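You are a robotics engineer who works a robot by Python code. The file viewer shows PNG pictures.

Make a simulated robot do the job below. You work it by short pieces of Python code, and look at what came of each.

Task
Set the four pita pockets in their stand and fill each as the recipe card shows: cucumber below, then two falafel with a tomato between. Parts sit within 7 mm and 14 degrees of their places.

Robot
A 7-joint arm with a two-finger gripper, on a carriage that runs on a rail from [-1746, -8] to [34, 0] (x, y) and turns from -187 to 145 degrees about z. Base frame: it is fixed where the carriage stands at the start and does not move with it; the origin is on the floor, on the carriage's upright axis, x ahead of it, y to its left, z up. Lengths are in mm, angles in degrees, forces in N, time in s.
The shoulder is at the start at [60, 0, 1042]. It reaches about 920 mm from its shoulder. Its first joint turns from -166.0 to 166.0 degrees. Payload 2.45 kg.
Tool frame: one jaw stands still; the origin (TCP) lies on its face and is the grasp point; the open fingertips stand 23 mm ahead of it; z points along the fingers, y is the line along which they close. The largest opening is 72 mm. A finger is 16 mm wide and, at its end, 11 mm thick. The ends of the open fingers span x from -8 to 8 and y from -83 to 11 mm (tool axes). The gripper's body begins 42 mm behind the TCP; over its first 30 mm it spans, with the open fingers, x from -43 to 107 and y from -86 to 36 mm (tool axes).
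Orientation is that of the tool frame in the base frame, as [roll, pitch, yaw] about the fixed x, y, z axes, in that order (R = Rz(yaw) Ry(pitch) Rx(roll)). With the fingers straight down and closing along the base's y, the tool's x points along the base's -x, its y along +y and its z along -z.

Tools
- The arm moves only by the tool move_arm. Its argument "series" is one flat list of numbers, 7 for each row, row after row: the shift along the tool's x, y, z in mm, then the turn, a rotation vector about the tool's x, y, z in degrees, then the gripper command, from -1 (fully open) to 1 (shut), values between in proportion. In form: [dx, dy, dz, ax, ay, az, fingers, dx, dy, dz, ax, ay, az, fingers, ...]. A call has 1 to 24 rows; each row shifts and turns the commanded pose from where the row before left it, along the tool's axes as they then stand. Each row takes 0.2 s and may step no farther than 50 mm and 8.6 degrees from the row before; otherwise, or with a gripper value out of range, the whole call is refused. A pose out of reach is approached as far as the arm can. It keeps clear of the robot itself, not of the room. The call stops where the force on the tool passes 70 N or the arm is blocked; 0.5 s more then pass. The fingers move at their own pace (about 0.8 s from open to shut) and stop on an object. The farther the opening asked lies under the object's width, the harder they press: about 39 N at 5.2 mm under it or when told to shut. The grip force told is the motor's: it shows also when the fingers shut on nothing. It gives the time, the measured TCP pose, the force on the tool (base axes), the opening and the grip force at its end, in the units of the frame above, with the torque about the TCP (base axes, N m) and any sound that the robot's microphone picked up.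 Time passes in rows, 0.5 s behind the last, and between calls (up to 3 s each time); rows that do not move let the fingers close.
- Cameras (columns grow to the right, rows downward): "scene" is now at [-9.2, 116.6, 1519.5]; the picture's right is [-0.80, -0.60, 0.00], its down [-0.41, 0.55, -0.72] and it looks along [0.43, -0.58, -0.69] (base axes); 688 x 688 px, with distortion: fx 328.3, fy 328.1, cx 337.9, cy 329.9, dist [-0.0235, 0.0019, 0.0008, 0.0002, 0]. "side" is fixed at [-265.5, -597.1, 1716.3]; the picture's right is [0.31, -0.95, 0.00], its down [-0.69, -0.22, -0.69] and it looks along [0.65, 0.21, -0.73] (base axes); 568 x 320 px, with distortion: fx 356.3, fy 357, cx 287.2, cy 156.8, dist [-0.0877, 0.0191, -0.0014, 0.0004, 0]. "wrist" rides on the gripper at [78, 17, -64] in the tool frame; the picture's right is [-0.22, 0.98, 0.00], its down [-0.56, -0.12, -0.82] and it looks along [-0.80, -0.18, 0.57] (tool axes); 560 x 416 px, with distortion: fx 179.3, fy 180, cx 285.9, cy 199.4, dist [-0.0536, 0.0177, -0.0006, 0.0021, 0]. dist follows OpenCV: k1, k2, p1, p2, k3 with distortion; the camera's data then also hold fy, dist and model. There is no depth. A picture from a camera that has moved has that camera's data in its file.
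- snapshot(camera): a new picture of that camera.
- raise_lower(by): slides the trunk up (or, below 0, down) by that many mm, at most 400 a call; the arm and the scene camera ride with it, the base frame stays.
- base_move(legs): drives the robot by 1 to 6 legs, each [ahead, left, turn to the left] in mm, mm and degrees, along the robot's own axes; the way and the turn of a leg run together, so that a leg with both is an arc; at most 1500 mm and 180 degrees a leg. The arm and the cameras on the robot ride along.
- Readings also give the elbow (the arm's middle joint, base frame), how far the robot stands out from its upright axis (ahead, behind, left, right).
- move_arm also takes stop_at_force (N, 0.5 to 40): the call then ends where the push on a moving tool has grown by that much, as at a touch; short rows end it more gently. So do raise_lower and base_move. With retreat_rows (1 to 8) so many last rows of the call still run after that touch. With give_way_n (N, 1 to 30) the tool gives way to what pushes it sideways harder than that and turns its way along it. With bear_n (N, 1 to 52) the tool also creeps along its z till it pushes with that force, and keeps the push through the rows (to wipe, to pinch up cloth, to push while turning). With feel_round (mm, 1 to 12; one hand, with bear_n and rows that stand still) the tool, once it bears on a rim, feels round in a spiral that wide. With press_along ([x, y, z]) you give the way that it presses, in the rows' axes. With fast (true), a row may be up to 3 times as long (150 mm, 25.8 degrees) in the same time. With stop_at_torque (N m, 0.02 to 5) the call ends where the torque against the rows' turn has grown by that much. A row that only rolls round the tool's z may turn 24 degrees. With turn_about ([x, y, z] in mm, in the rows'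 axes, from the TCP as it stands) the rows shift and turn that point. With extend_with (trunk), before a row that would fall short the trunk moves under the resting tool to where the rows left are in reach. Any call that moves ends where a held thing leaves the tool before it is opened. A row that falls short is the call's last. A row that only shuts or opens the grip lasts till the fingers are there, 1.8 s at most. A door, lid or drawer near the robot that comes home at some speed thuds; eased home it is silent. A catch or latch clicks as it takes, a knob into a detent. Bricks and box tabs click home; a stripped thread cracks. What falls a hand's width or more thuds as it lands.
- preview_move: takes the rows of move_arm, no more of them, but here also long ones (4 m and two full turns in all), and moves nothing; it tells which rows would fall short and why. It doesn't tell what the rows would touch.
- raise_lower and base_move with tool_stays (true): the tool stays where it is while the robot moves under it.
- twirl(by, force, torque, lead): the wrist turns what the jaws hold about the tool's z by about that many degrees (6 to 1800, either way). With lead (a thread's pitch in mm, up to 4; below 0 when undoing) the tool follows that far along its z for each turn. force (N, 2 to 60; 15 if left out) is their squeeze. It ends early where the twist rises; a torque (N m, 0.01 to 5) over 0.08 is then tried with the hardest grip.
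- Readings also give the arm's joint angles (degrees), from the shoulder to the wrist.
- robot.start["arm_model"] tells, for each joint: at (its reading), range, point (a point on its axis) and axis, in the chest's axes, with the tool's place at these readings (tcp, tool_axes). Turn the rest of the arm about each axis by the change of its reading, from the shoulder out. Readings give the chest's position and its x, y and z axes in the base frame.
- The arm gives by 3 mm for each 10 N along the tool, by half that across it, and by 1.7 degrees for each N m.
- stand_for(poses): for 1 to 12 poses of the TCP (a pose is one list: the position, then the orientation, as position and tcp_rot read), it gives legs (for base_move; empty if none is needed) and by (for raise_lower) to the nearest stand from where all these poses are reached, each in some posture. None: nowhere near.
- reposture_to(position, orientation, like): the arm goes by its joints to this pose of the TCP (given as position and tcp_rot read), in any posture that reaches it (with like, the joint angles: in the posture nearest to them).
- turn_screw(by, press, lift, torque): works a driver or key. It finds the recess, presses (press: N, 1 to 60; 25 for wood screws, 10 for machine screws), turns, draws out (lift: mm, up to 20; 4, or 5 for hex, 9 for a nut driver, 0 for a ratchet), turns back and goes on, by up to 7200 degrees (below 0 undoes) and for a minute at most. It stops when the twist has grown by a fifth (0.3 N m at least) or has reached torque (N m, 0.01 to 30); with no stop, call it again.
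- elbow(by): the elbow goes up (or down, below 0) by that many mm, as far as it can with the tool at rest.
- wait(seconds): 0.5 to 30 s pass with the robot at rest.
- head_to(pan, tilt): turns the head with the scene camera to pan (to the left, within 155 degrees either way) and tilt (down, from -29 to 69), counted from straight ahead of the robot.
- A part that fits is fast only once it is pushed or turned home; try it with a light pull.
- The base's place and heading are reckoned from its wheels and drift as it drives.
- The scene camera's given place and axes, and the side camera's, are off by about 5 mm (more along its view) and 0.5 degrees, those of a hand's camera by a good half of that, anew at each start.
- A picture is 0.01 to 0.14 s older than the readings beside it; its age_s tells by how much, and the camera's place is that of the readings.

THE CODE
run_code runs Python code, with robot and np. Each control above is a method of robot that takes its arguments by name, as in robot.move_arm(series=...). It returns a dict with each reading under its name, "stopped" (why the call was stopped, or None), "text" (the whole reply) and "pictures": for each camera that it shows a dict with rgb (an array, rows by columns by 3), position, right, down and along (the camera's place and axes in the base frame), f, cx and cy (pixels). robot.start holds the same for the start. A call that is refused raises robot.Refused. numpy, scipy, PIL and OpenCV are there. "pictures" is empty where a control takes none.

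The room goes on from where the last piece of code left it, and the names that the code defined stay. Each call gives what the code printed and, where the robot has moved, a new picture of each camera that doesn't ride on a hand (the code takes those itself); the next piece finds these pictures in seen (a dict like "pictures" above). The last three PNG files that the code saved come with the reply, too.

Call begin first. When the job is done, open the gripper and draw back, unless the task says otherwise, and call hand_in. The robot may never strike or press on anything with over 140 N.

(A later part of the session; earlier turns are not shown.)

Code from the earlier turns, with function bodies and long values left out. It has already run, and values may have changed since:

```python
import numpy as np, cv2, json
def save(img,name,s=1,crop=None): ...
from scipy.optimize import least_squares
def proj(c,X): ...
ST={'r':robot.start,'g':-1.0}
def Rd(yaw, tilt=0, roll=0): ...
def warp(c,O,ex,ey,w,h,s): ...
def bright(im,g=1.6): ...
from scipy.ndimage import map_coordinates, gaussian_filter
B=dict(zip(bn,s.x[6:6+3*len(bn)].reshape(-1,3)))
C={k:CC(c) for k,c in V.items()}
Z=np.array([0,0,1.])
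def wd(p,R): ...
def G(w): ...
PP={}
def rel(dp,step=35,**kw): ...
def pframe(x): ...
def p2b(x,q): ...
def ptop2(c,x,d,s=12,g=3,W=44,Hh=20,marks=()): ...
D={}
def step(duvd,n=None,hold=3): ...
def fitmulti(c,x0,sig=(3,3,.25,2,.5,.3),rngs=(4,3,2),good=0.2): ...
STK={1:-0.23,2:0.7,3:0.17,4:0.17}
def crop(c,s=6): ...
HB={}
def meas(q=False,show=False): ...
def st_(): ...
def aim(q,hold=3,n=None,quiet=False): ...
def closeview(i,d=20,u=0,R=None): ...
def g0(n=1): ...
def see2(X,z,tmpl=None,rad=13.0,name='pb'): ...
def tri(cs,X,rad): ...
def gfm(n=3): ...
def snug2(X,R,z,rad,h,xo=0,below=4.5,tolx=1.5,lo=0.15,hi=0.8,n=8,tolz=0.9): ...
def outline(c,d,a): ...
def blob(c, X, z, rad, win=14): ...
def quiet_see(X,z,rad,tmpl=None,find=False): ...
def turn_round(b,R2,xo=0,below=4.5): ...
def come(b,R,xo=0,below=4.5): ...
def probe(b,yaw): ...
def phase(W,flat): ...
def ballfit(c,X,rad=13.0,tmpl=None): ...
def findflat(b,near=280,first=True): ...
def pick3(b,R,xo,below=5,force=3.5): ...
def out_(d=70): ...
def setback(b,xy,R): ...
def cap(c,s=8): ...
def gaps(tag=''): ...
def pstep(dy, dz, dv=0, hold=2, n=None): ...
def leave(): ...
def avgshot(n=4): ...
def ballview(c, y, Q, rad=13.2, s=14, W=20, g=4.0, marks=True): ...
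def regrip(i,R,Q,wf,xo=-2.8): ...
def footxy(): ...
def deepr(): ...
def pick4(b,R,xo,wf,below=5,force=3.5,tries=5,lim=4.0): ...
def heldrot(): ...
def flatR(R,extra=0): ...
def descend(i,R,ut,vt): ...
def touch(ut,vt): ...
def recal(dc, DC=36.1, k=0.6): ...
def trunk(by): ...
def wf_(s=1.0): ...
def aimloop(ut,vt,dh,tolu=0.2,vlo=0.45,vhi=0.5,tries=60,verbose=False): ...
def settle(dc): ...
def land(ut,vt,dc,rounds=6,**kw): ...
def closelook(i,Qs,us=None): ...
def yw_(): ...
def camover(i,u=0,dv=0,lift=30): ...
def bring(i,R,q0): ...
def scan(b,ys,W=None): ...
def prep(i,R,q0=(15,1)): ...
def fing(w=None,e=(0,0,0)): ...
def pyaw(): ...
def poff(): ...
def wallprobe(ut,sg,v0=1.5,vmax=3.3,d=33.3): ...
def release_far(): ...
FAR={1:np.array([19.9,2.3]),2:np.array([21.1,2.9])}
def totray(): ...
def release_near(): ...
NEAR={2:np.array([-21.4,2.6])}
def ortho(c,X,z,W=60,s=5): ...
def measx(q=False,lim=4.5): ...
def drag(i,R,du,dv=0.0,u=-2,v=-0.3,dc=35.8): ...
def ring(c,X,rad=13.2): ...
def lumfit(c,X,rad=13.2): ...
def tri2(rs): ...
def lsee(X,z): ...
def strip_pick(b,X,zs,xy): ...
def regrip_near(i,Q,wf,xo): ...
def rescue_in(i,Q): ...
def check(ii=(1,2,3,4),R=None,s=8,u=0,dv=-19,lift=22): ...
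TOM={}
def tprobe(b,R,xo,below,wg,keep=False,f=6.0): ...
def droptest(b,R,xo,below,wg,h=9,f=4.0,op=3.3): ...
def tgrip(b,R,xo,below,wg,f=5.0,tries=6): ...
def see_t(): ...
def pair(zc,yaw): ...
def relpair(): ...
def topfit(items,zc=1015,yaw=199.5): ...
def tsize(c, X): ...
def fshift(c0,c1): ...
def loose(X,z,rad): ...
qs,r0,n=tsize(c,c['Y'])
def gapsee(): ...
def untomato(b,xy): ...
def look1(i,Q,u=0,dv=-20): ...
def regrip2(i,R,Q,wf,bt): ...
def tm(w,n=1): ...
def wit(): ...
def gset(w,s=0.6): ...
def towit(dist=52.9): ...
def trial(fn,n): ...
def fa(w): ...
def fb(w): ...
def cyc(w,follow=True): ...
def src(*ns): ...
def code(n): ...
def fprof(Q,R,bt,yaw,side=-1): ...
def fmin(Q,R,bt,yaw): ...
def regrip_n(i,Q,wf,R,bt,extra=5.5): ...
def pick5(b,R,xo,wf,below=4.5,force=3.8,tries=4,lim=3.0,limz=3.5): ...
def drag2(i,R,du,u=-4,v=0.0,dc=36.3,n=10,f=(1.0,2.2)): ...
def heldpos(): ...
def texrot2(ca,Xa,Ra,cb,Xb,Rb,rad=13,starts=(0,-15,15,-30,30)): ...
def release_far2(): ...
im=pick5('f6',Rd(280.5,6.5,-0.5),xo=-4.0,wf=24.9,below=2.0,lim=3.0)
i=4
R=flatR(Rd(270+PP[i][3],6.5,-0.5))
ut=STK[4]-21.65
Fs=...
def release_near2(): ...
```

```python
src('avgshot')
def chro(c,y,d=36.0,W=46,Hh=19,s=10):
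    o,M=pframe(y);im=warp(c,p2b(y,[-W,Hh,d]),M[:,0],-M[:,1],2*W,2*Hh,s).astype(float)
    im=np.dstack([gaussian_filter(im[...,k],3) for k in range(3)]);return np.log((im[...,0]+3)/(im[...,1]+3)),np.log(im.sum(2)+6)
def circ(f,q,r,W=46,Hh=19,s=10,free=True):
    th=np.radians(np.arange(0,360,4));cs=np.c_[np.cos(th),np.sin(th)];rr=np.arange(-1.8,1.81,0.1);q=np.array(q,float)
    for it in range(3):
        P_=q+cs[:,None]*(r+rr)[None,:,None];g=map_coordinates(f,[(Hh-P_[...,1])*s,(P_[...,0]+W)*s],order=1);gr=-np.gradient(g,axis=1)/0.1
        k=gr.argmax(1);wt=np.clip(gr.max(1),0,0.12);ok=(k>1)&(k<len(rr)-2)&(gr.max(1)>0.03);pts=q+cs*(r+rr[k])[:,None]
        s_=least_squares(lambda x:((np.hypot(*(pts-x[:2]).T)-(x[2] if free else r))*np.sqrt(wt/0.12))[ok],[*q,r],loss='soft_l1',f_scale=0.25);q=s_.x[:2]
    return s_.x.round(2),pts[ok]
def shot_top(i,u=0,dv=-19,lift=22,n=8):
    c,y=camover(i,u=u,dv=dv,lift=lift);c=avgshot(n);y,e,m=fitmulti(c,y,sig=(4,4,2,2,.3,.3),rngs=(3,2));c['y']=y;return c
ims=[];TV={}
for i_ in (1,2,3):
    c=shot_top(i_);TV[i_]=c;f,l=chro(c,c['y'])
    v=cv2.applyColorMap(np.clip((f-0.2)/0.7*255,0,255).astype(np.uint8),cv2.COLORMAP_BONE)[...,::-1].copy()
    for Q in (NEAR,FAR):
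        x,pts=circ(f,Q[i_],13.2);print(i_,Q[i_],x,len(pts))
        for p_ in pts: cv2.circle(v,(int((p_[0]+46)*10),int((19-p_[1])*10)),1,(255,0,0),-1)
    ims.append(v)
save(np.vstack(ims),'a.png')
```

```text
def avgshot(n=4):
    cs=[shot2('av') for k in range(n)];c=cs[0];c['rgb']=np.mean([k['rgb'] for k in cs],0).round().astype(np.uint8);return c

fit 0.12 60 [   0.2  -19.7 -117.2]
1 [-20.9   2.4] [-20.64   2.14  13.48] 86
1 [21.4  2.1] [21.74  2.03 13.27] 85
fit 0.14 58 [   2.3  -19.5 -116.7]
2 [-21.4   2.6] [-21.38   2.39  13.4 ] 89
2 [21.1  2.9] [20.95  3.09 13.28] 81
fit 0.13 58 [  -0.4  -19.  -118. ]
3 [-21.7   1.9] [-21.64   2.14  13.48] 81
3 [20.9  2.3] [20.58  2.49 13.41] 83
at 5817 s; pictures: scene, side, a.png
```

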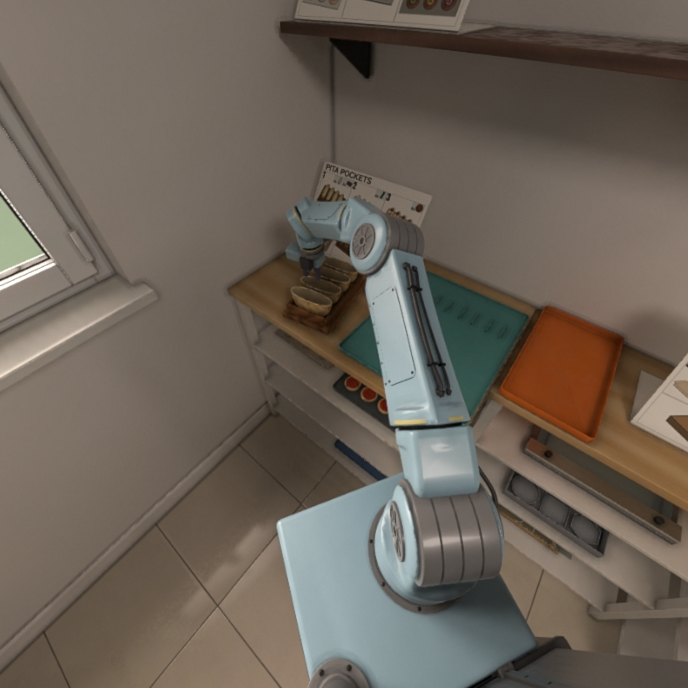

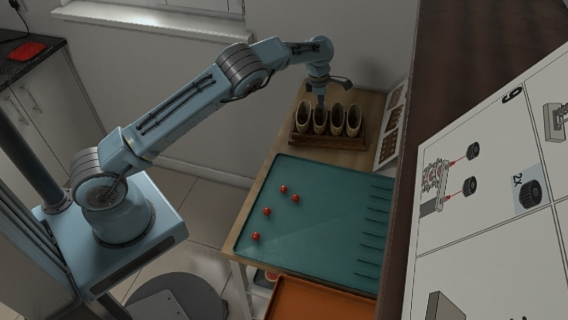

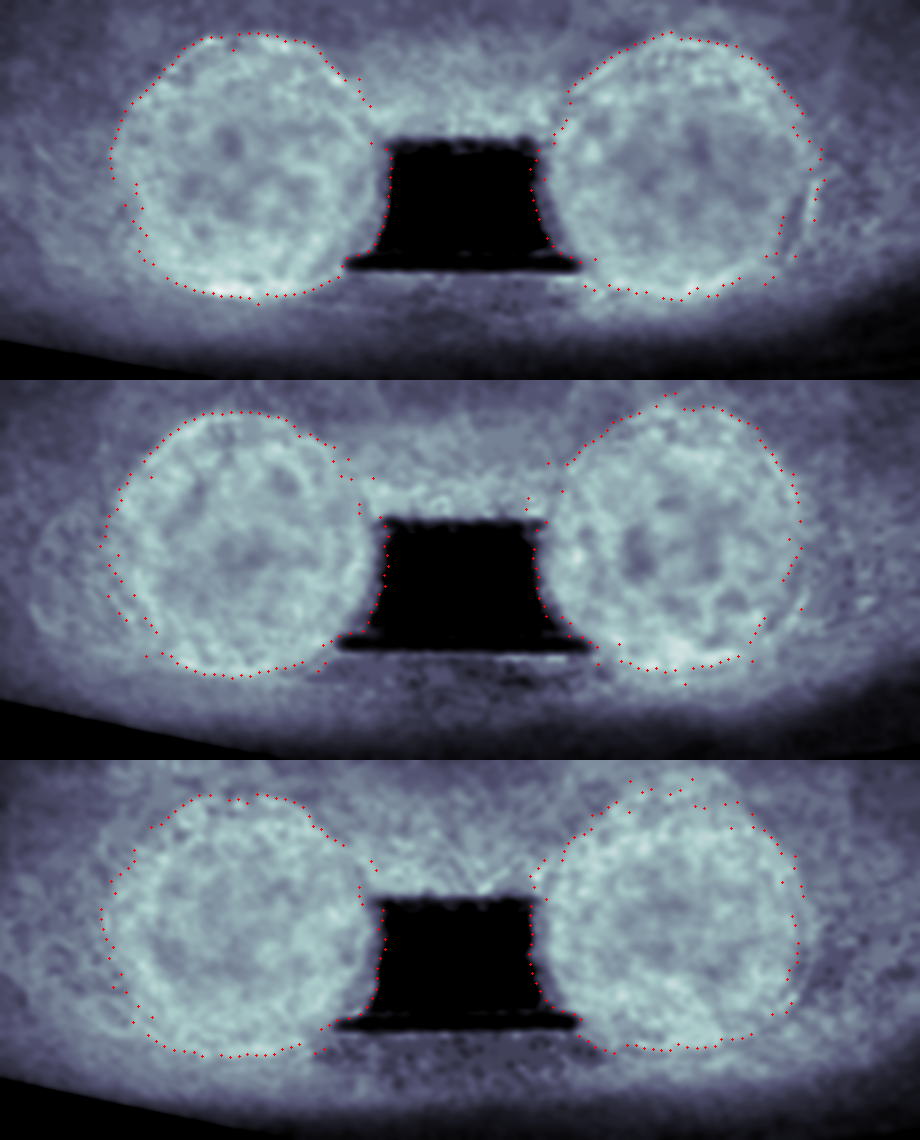

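```python
NEAR[1]=np.array([-20.8,2.2]);FAR[1]=np.array([21.65,2.05]);NEAR[2]=np.array([-21.45,2.45]);FAR[2]=np.array([21.1,3.0]);NEAR[3]=np.array([-21.7,2.1]);FAR[3]=np.array([20.8,2.45])
totray();trunk(-14)
come('t2',Rd(279))
Wt=scan('t2',[279,299,289.5]);print(phase(Wt,20.5),B['t2'])
```

```text
yaw 279 width 22.08 before [  1.3 -12.   20. ] after [  1.3 -11.9  20. ]
  yaw 299 width 21.68 before [  0.3 -12.1  20.2] after [ -0.4 -12.1  20.2]
  yaw 289.5 width 21.31 before [ -0.9 -12.5  20.1] after [ -0.8 -11.7  20.1]
(np.float64(23.0), np.float64(0.3122791984670461)) [ 351.41 -384.36  875.  ]
at 5844 s; pictures: scene, side
```

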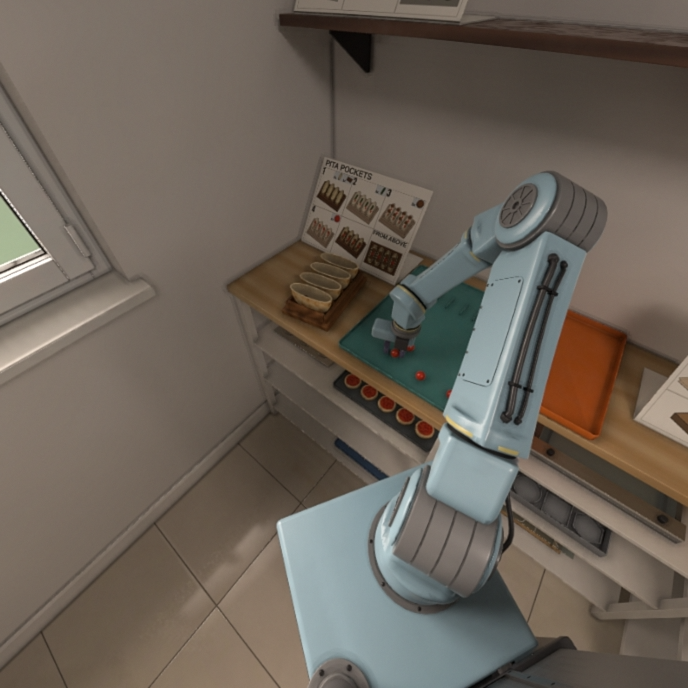

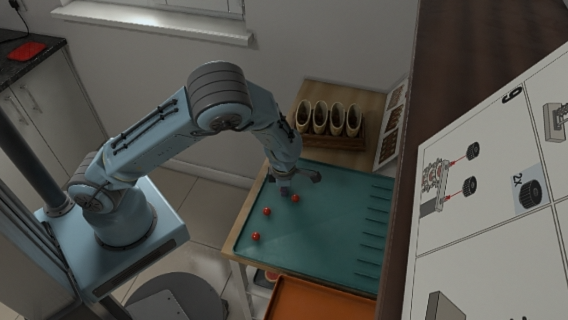

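```python
Wt2=scan('t2',[293.5,270,248.5]);print(B['t2'])
```

```text
yaw 293.5 width 21.36 before [  0.8 -11.7  19.7] after [  0.8 -11.6  19.7]
  yaw 270 width 21.92 before [ -0.6 -12.4  20.4] after [ -0.4 -11.9  20.4]
  yaw 248.5 width 21.25 before [ -0.2 -12.   20.1] after [  0.  -11.4  20.2]
[ 350.66 -384.47  875.  ]
at 5863 s; pictures: scene, side
```

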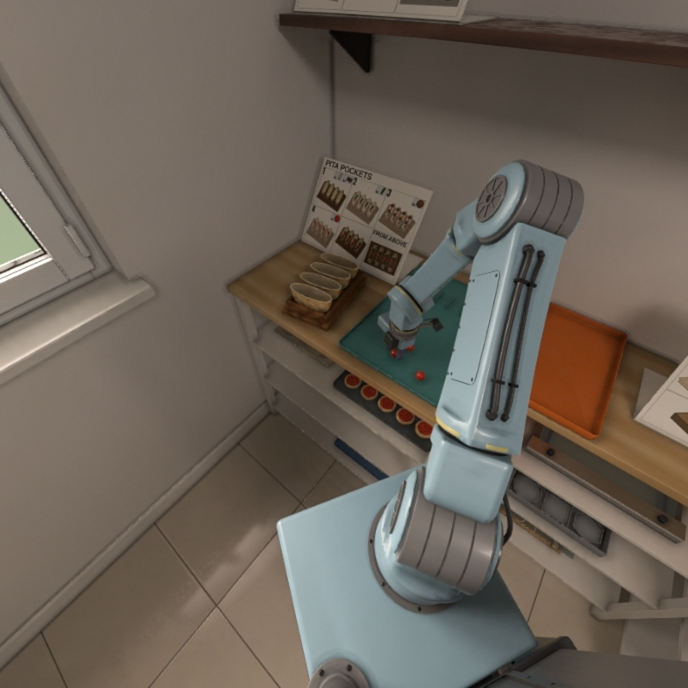

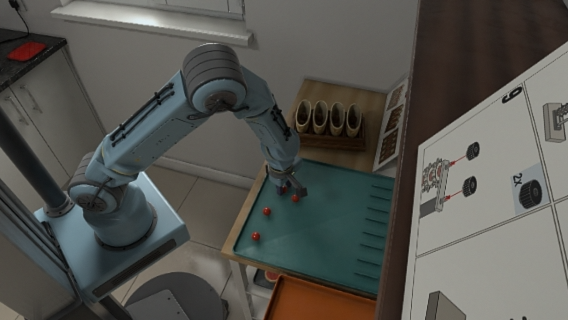

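```python
ey=np.array([0,0.5,-0.866]);O0=np.array([940,-785,1130.]);tg=O0+ey*232+[-218,0,0]
L_=[]
for k,c_ in C.items():
    try:
        uv=proj(c_,tg[None])[0];dd=tg-np.array(c_['position']);h_,w_=c_['rgb'].shape[:2]
        if dd@np.array(c_['along'])>0 and 15<uv[0]<w_-15 and 15<uv[1]<h_-15: L_.append((round(np.linalg.norm(dd)),k,uv.round()))
    except Exception as e: pass
print(sorted(L_,key=lambda t:t[0])[:14])
save(bright(warp(C['p1e'],O0+ey*175+[-145,0,0],[-1,0,0],ey,145,115,8),1.7),'a.png')
save(bright(warp(C['p1e'],O0+[20,0,0]-ey*10,[-1,0,0],ey,470,320,2.6),1.5),'b.png')
```

```text
[(185, 'n4', array([457.,  88.])), (233, 'SS7', array([114.,  73.])), (239, 'p1f', array([138., 203.])), (243, 'w2', array([360.,  20.])), (246, 'w3', array([358., 118.])), (250, 'I4', array([151., 129.])), (251, 'p1e', array([147., 166.])), (257, 's1', array([154., 148.])), (286, 'A3', array([536., 107.])), (286, 'I3', array([145., 149.])), (297, 'pe3', array([106., 169.])), (307, 'st3', array([124., 149.])), (327, 'SS1', array([147., 195.])), (331, 'I2', array([120., 167.]))]
at 5863 s; pictures: a.png, b.png
```

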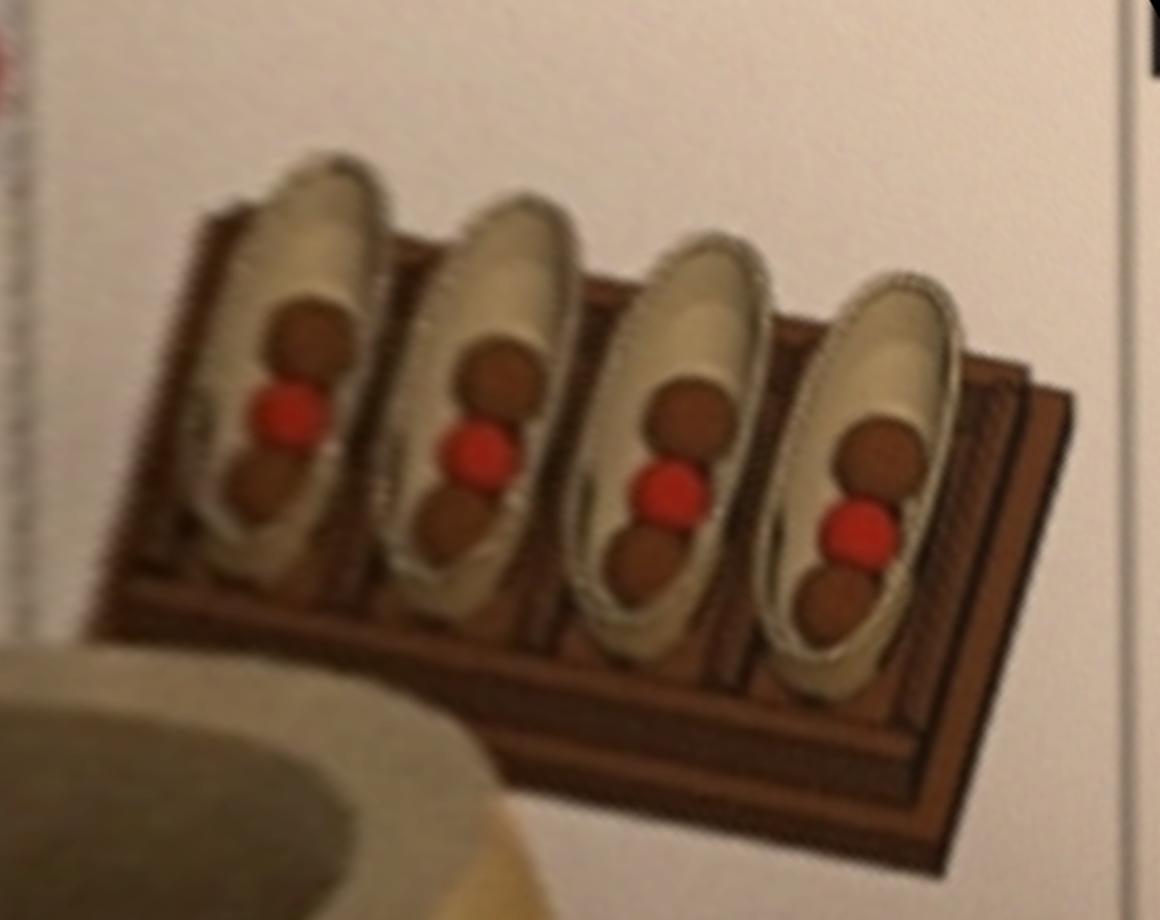

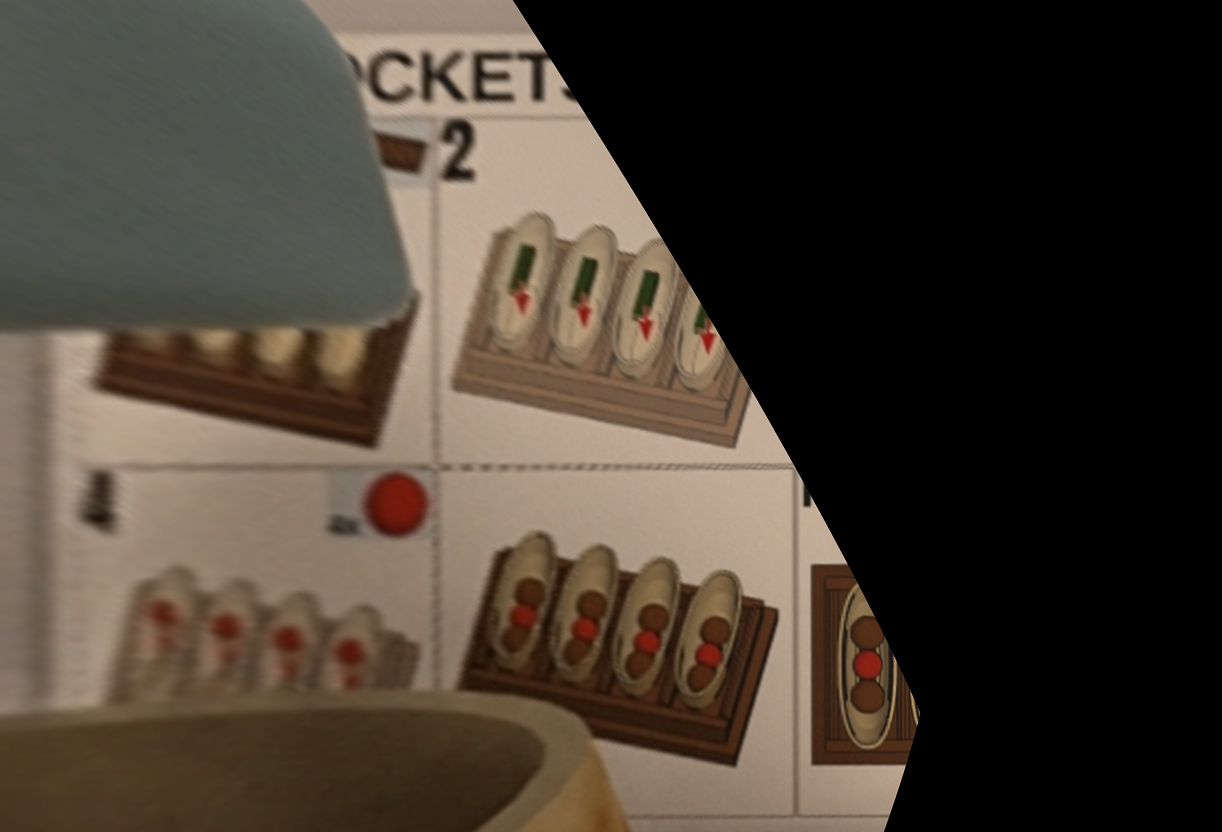

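```python
rel(45*Z,q=True);B['t3'][2]=875.0
come('t3',Rd(279))
Wt=scan('t3',[279,299,289.5]);print(phase(Wt,20.5),B['t3'])
```

```text
yaw 279 width 21.68 before [  0.  -11.8  20.1] after [ -0.2 -11.7  20.1]
  yaw 299 width 20.74 before [ -0.4 -12.4  19.9] after [  0.2 -10.7  19.9]
  yaw 289.5 width 21.24 before [ -0.5 -12.1  20.1] after [ -0.8 -11.2  20.1]
(np.float64(26.0), np.float64(0.2615688422534723)) [ 260.3  -364.72  875.  ]
at 5887 s; pictures: scene, side
```

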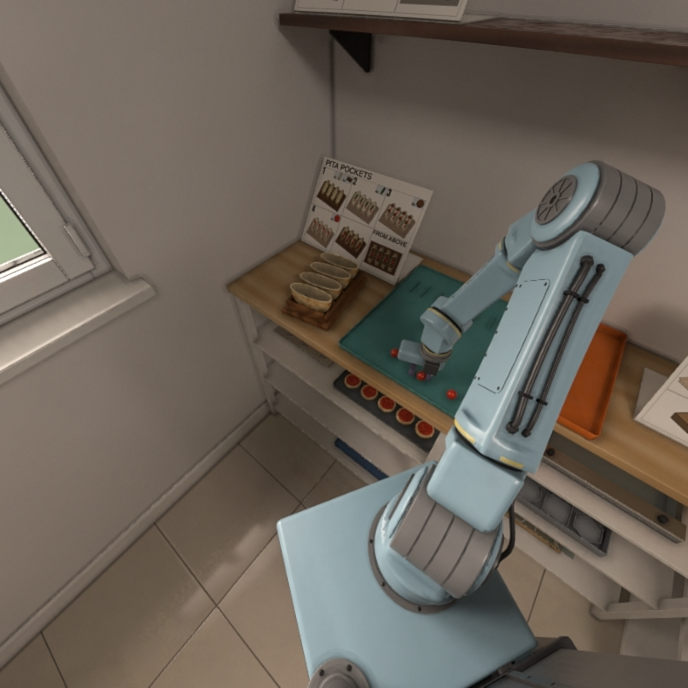

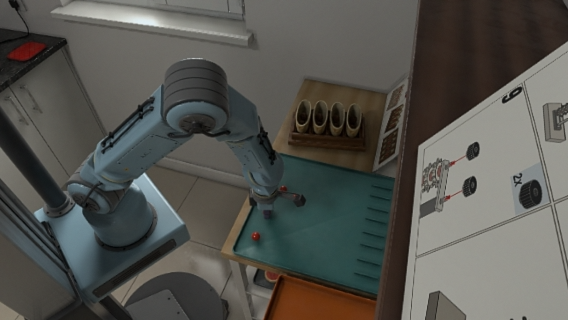

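```python
Wt=scan('t3',[306,299.5,254.5,247]);print(B['t3'])
```

```text
yaw 306 width 21.32 before [  0.2 -12.1  19.8] after [  0.4 -11.1  19.8]
  yaw 299.5 width 20.63 before [  0.4 -12.4  20. ] after [  0.8 -10.8  20. ]
  yaw 254.5 width 20.55 before [  0.1 -11.2  19.8] after [  0.3 -10.9  19.8]
  yaw 247 width 21.21 before [  1.2 -11.7  19.6] after [  0.9 -11.1  19.7]
[ 257.36 -367.18  875.  ]
at 5918 s; pictures: scene, side
```

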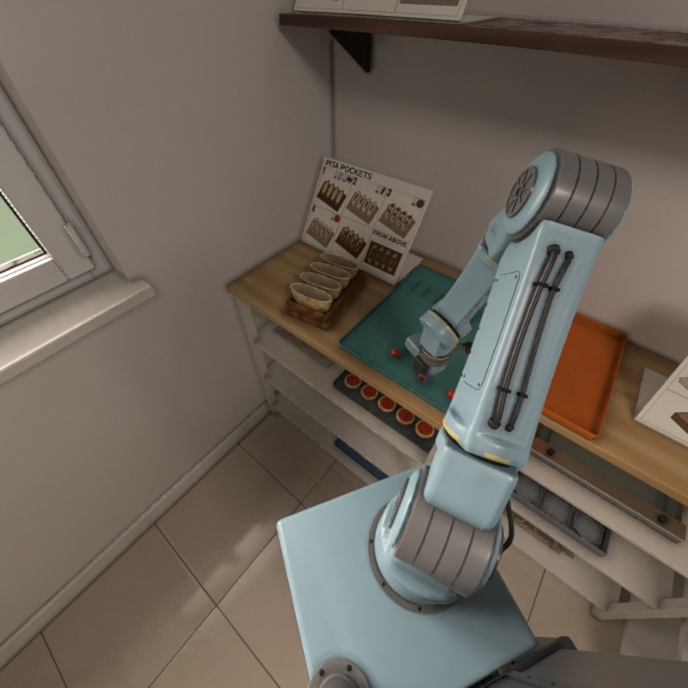

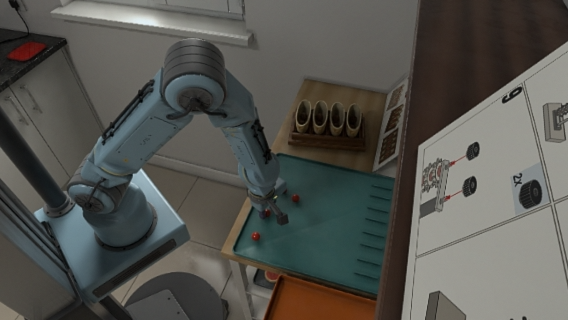

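```python
Rt=Rd(276.8,7.5,0)
w,gf,c=tgrip('t3',Rt,-3.0,-5.2,18.7,tries=3)
qs,r0,n=tsize(c,c['Y']);print('size-based',qs.round(2),r0,n)
save(crop(c),'a.png')
```

```text
below -5.0 gf 2.4 width 18.35 before [-3.19 -9.96 29.49] held [-3.31 -9.5  29.47] F [0.25, -0.02, -0.31]
  below -5.1 gf 10.0 width 19.02 before [ -3.1  -10.33  29.58] held [-3.41 -9.86 29.59] F [-0.02, 0.31, 0.05]
  below -5.1 gf 1.6 width 18.57 before [ -3.19 -10.67  29.58] held [-3.15 -9.26 29.59] F [-0.17, 0.14, 0.2]
Traceback (most recent call last):
  File "code382", line 2, in <module>
    w,gf,c=tgrip('t3',Rt,-3.0,-5.2,18.7,tries=3)
           ~~~~~^^^^^^^^^^^^^^^^^^^^^^^^^^^^^^^^
  File "code275", line 7, in tgrip
    raise Exception('no grip')
Exception: no grip
at 5944 s; pictures: scene, side
```

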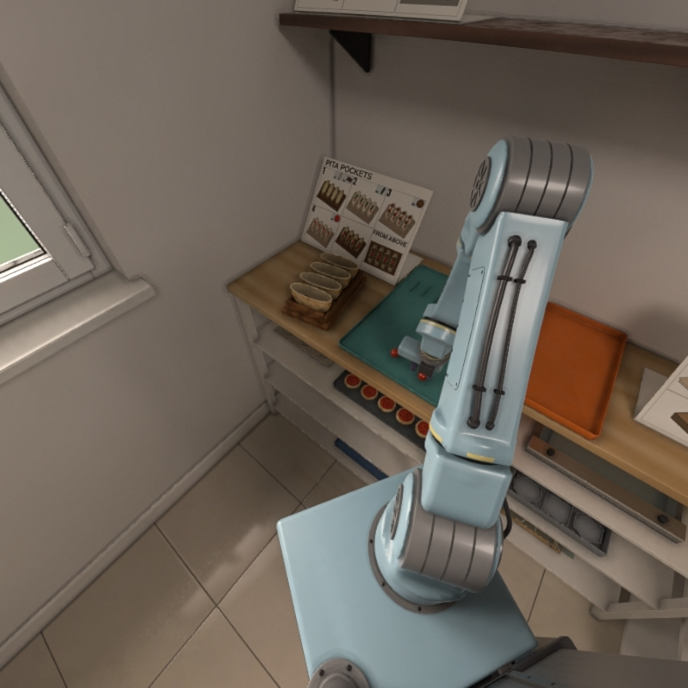

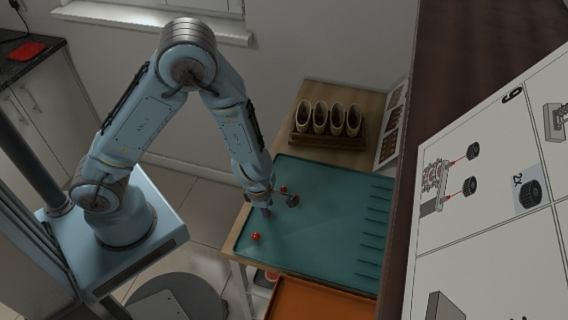

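```python
Wt=scan('t3',[293,305,299]);print(phase(Wt,20.4),B['t3'])
```

```text
yaw 293 width 20.66 before [  0.3 -12.1  19.7] after [  0.  -10.9  19.7]
  yaw 305 width 21.30 before [ -0.2 -12.1  20.1] after [ -0.2 -11.4  20.1]
  yaw 299 width 20.67 before [  1.3 -12.3  20.2] after [  1.5 -10.6  20.2]
(np.float64(26.25), np.float64(0.1507222896509325)) [ 256.93 -369.62  875.  ]
at 5966 s; pictures: scene, side
```

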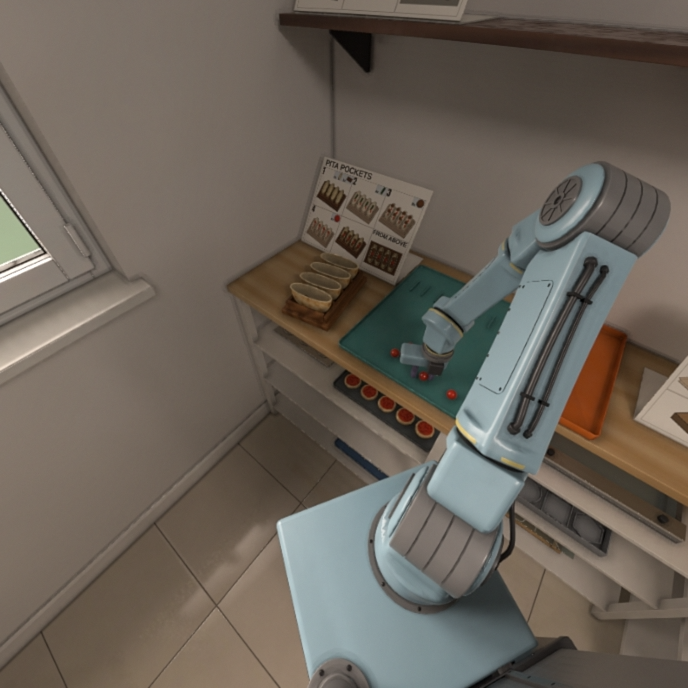

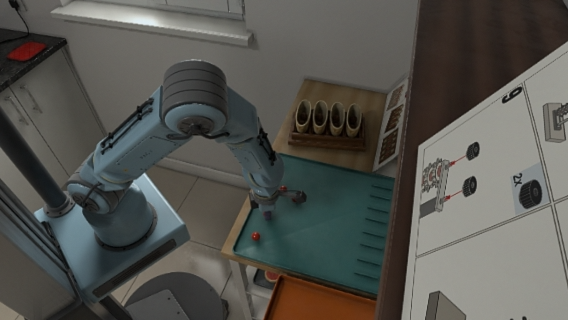

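```python
def tpick(b,yaw,xo=-3.0,below=-5.2,tilt=7.5,roll=0,wg=18.65):
    Rt=Rd(yaw,tilt,roll)
    for k in range(3):
        w,gf,c=tprobe(b,Rt,xo,below,wg,keep=True,f=6.0)
        if 2.5<gf<11.5:break
        wg=0.5*(w+wg) if gf>1 else wg-0.4;ST['g']=G(w+3.6);g0(4);ST['g']=G(30);g0(3)
    else: raise Exception('no grip')
    qs,r0,n=tsize(c,c['Y']);print('size-based',qs.round(2),round(r0,2),n)
    trunk(3);rel(15*Z,step=3,q=True);rel(25*Z,q=True)
    c2=avgshot(3);p,R1=c2['tcp'];o,d,r,r0,n,e=ballfit(c2,p+R1@c['q'],11.55);dt=R1.T@d;ot=R1.T@(o-p);q2=ot+dt*(c['q'][0]-ot[0])/dt[0];qs2,r02,n2=tsize(c2,p+R1@q2)
    gf2=gfm(4);w2=(1-ST['g'])*36+gf2/7.5
    print('lifted',q2.round(2),'size',qs2.round(2),round(r02,2),n2,'gf %.1f w %.2f'%(gf2,w2))
    HB.update(b=b,c=c2,w=w2,hq=q2,dir=dt,rot=np.zeros(3),rot2=np.zeros(3),bt=np.array([q2[0],0.6*(-w2/2-0.3)+0.4*q2[1],q2[2]]));print('bt',HB['bt'].round(2))
    return np.hstack([crop(c),crop(c2)])
save(tpick('t3',274.7),'a.png');print(ST['r']['trunk travel left (down, up)'])
```

```text
below -4.9 gf 2.9 width 18.24 before [ -2.53 -10.5   29.36] held [-2.6  -9.25 29.35] F [0.27, -0.06, 0.1]
size-based [-2.68 -9.27 29.43] 11.42 46
lifted [-2.6  -9.26 29.67] size [-1.43 -8.95 28.48] 11.58 31 gf 2.5 w 18.19
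bt [-2.6  -9.34 29.67]
[-576.0, 14.0]
at 5977 s; pictures: scene, side, a.png
```

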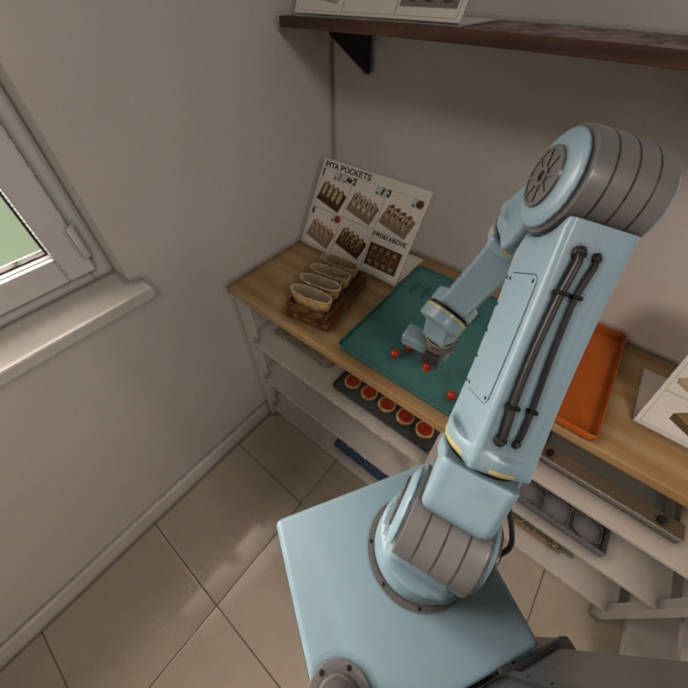

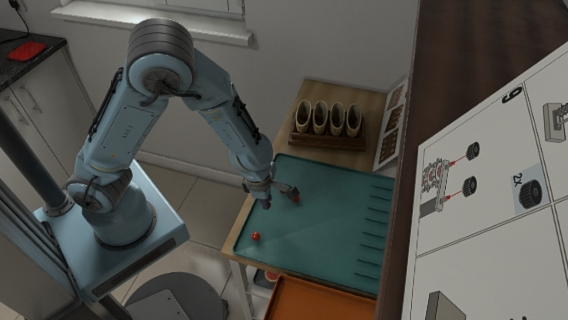

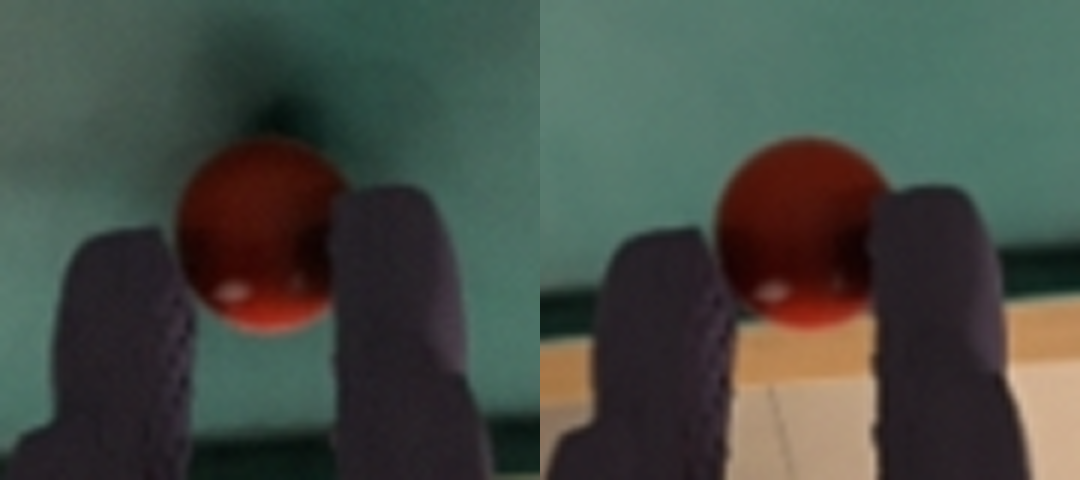

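```python
def thang():
    c2=avgshot(3);p,R1=c2['tcp'];o,d,r,r0,n,e=ballfit(c2,p+R1@HB['hq'],11.55);dt=R1.T@d;ot=R1.T@(o-p);q2=ot+dt*(HB['hq'][0]-ot[0])/dt[0]
    print('hangs',q2.round(2),'size',tsize(c2,p+R1@q2)[0].round(2),n,'gf %.1f'%gfm(4),ST['r']['time']);return q2,c2
rel([0,-35,-37],step=10,q=True)
thang()
wf_(20);thang()
for k in range(3): rel([0,-30,0],q=True);rel([0,30,0],q=True)
thang()
wf_(20);q2,c2=thang()
```

```text
hangs [-2.6  -9.28 29.51] size [-2.09 -9.15 28.96] 46 gf 2.7 5979.2
hangs [-2.6  -9.27 29.56] size [-2.09 -9.13 29.02] 46 gf 2.5 6000.1
hangs [-2.6  -9.26 29.67] size [-2.03 -9.1  29.07] 46 gf 2.6 6005.8
hangs [-2.6  -9.27 29.75] size [-1.96 -9.1  29.06] 46 gf 2.3 6026.7
at 6027 s; pictures: scene, side
```

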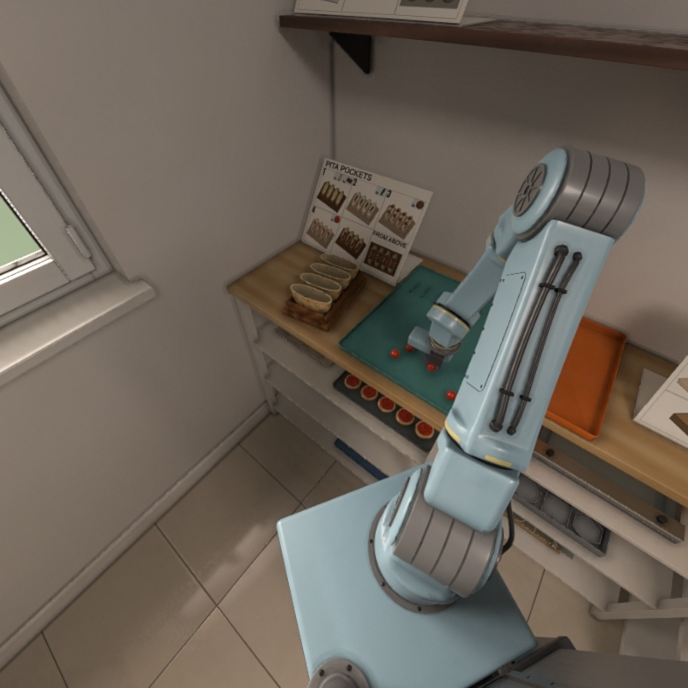

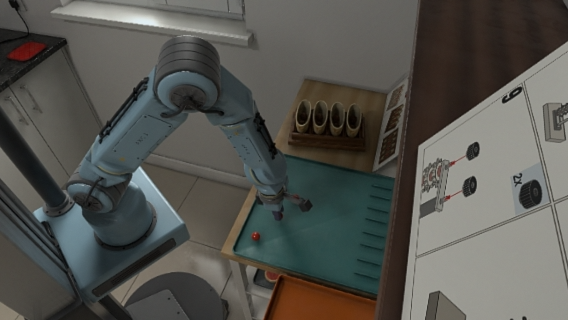

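```python
HB['bt']=np.array([-2.45,-9.33,29.7]);HB['w']=18.17
def tdescend(i,ut,vt,tilt=7.5,roll=0,dh=23.3):
    R=Rd(270+PP[i][3],tilt,roll);bring(i,R,(ut,vt+1.5))
    for d,dv in ((-10,1.2),(6,1.0),(16,0.5),(21,0.2)): aim([ut,vt+dv,d],quiet=d<21)
    k=aimloop(ut,vt,dh,tolu=0.12,vlo=0.2,vhi=0.15,tries=70);meas();print('tries',k,'gf',gfm(3),ST['r']['trunk travel left (down, up)']);return R
R=tdescend(2,-0.15,-5.1)
```

```text
aim [-0.15 -4.9  21.  ] ball [-0.86 -5.3  21.25] F [-0.04, 0.18, -0.09] pita [1.81 1.09] yaw -0.76 roll [-0.5 -0.2]
  ball [ 0.02 -4.77 23.8 ] F [-0.22, 0.31, 0.08] pita [1.96 1.1 ] yaw -0.71 roll [-0.5 -0. ]
tries 57 gf 2.033333333333333 [-576.0, 14.0]
at 6085 s; pictures: scene, side
```

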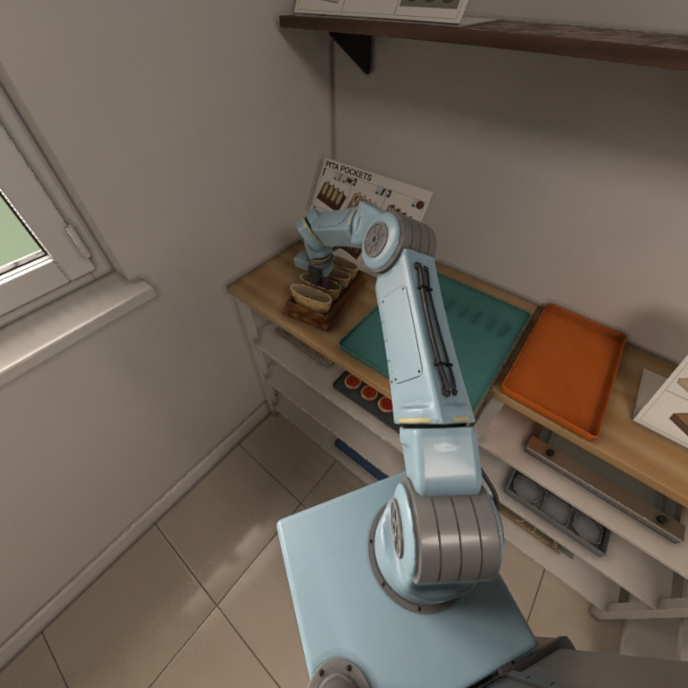

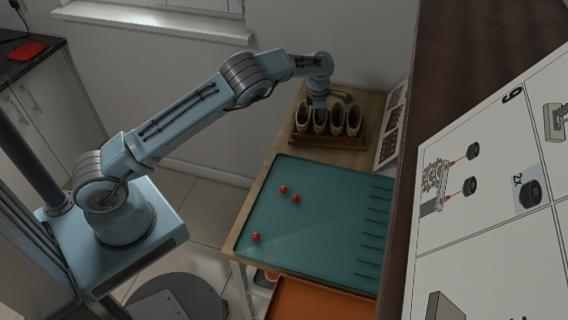

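```python
def mavg(n=4):
    T_=[]
    for k in range(n): meas(q=True);T_.append(D['tx'].copy())
    T_=np.array(T_);D['tx']=T_.mean(0);return T_.std(0)
def taim(ut,vt,dh=23.3,tolu=0.15,vlo=0.18,vhi=0.18,rounds=6):
    for r_ in range(rounds):
        wf_(0.5);s=mavg();print('  avg',D['tx'].round(2),s.round(2))
        if abs(D['tx'][0]-ut)<tolu and -vlo<(vt-D['tx'][1])<vhi:return True
        try: aimloop(ut,vt,dh,tolu=tolu,vlo=vlo,vhi=vhi+0.05,tries=40)
        except Exception as e:
            if 'no hit' not in str(e):raise
    return False
print(taim(-0.15,-5.1),gfm(3),st_())
```

```text
avg [-0.04 -4.79 23.9 ] [0.01 0.01 0.01]
  avg [-0.05 -4.89 22.45] [0.02 0.   0.01]
  avg [-0.04 -5.19 22.79] [0.03 0.01 0.01]
True 1.8 F [-0.38, 0.0, -0.11] pita [1.79 1.11] yaw -0.73 roll [-0.2 -0.2]
at 6128 s; pictures: scene, side
```

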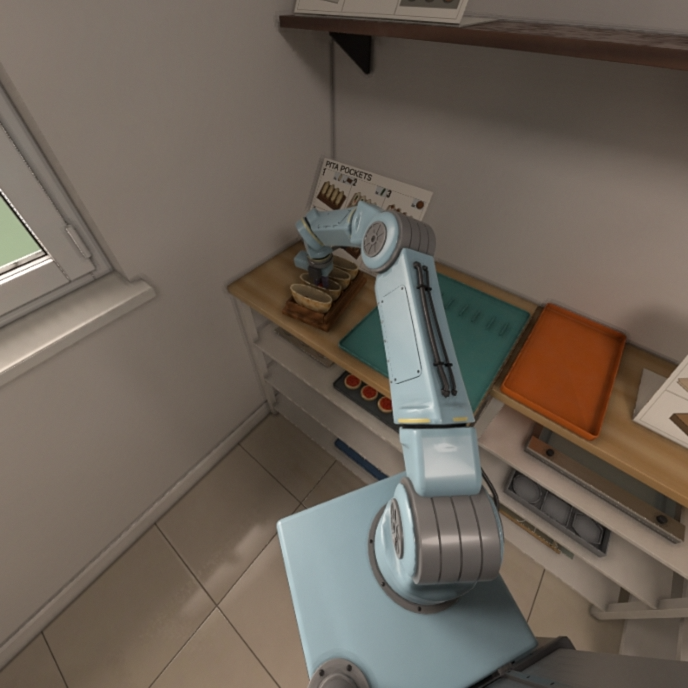

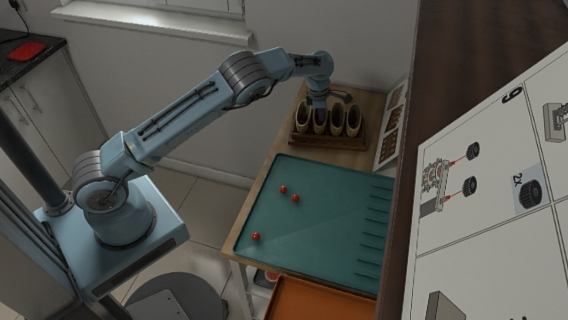

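```python
def trelease(dr=27.1,ut=None,vt=None):
    trunk(-(dr-1.3-D['tx'][2]));wf_(0.5);meas()
    trunk(-max(1.0,dr-D['tx'][2]));wf_(0.8);meas()
    assert abs(D['F'][2])<0.6 and (ut is None or (abs(D['tx'][0]-ut)<0.3 and abs(D['tx'][1]-vt)<0.35)),'moved'
    HB['rest']=D['tx'].copy();t0=ST['r']['time'];ST['g']=G(HB['w']+3.4);g0(4);print('dt',round(ST['r']['time']-t0,2),'w',ST['r']['width']);meas()
    trunk(min(10,ST['r']['trunk travel left (down, up)'][1]-0.5));meas();step([0,1.5,-20],n=4,hold=1);meas();leave()
trelease(27.1,-0.1,-5.15)
TOM[2]=HB['rest'][:2].copy()
c=shot_top(2);TV['2b']=c
save(np.vstack([ptop2(TV[2],TV[2]['y'],36.2,s=10,marks=[(*FAR[2],13.2),(*NEAR[2],13.2)]),ptop2(c,c['y'],36.2,s=10,marks=[(*FAR[2],13.2),(*NEAR[2],13.2),(*TOM[2],11.55)])]),'a.png')
```

```text
ball [-0.06 -5.17 26.46] F [0.24, -0.07, -0.23] pita [1.82 1.04] yaw -0.64 roll [-0.5 -0.1]
  ball [-0.08 -5.24 27.36] F [-0.38, -0.09, -0.29] pita [1.79 1.09] yaw -0.62 roll [-0.3 -0.1]
dt 1.0 w 21.2
  ball [-0.03 -5.17 27.37] F [0.15, 0.33, 0.15] pita [1.76 1.02] yaw -0.65 roll [-0.3 -0. ]
  ball [-0.15 -5.19 17.13] F [0, 0, 0] pita [1.89 1.06] yaw -0.64 roll [-0.4 -0. ]
  ball [-0.58 -4.66 -3.31] F [0, 0, 0] pita [1.82 1.14] yaw -0.58 roll [-0.3 -0. ]
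   err [-2.31 -2.01  2.04] [ 0.19  0.2  -0.15]
fit 0.13 57 [   0.4  -18.2 -118.4]
at 6137 s; pictures: scene, side, a.png
```

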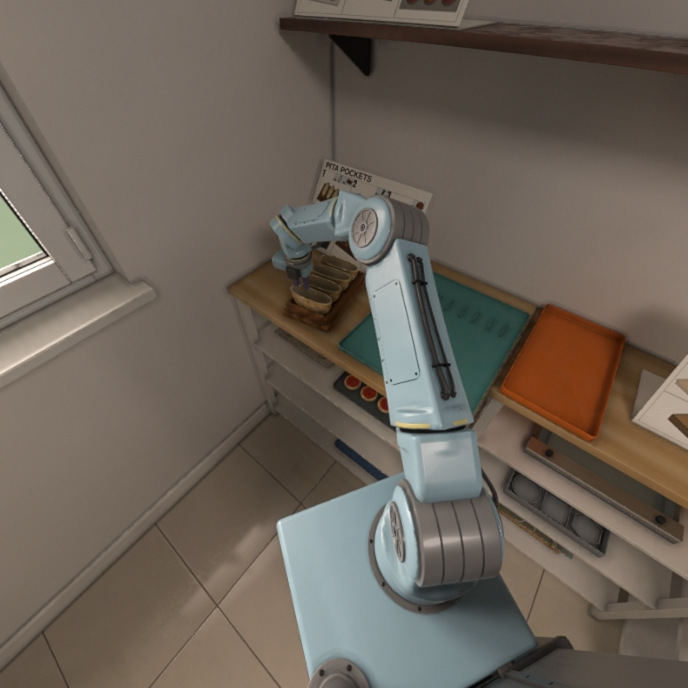

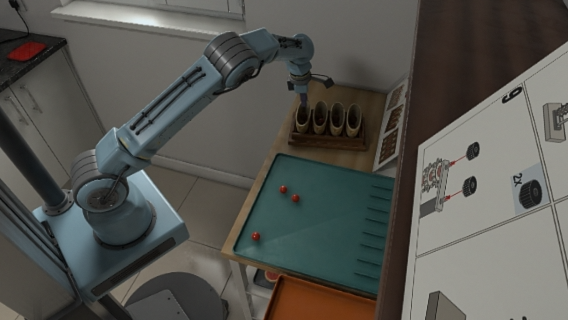

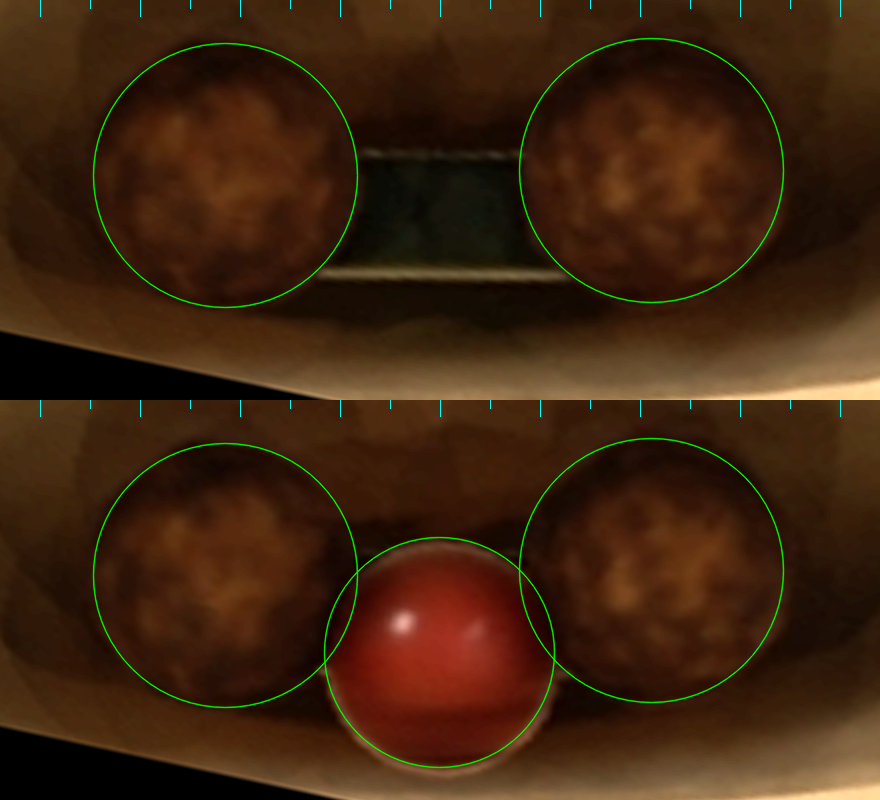

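```python
def tedge(c,y,q,d,show=None,s=10,W=46,Hh=22,rad=11.5):
    o,M=pframe(y);im=warp(c,p2b(y,[-W,Hh,d]),M[:,0],-M[:,1],2*W,2*Hh,s).astype(float)
    g=np.dstack([gaussian_filter(im[...,k],1.5) for k in range(3)]);f=g[...,0]-1.45*g[...,1];lum=g.sum(2)
    return im,f,lum
VS=[]
for u_ in (-42,0,42):
    c=shot_top(2,u=u_,dv=-17,lift=22);VS.append(c)
ims=[]
for c in VS:
    ims.append(ptop2(c,c['y'],37.6,s=12,g=3,W=26,Hh=20,marks=[(0,-5.6,11.45)]))
save(np.hstack(ims),'a.png')
```

```text
fit 0.15 72 [ -40.8  -16.4 -117.6]
fit 0.12 56 [   1.3  -17.1 -117.3]
fit 0.13 44 [  42.4  -16.8 -118.7]
at 6143 s; pictures: scene, side, a.png
```

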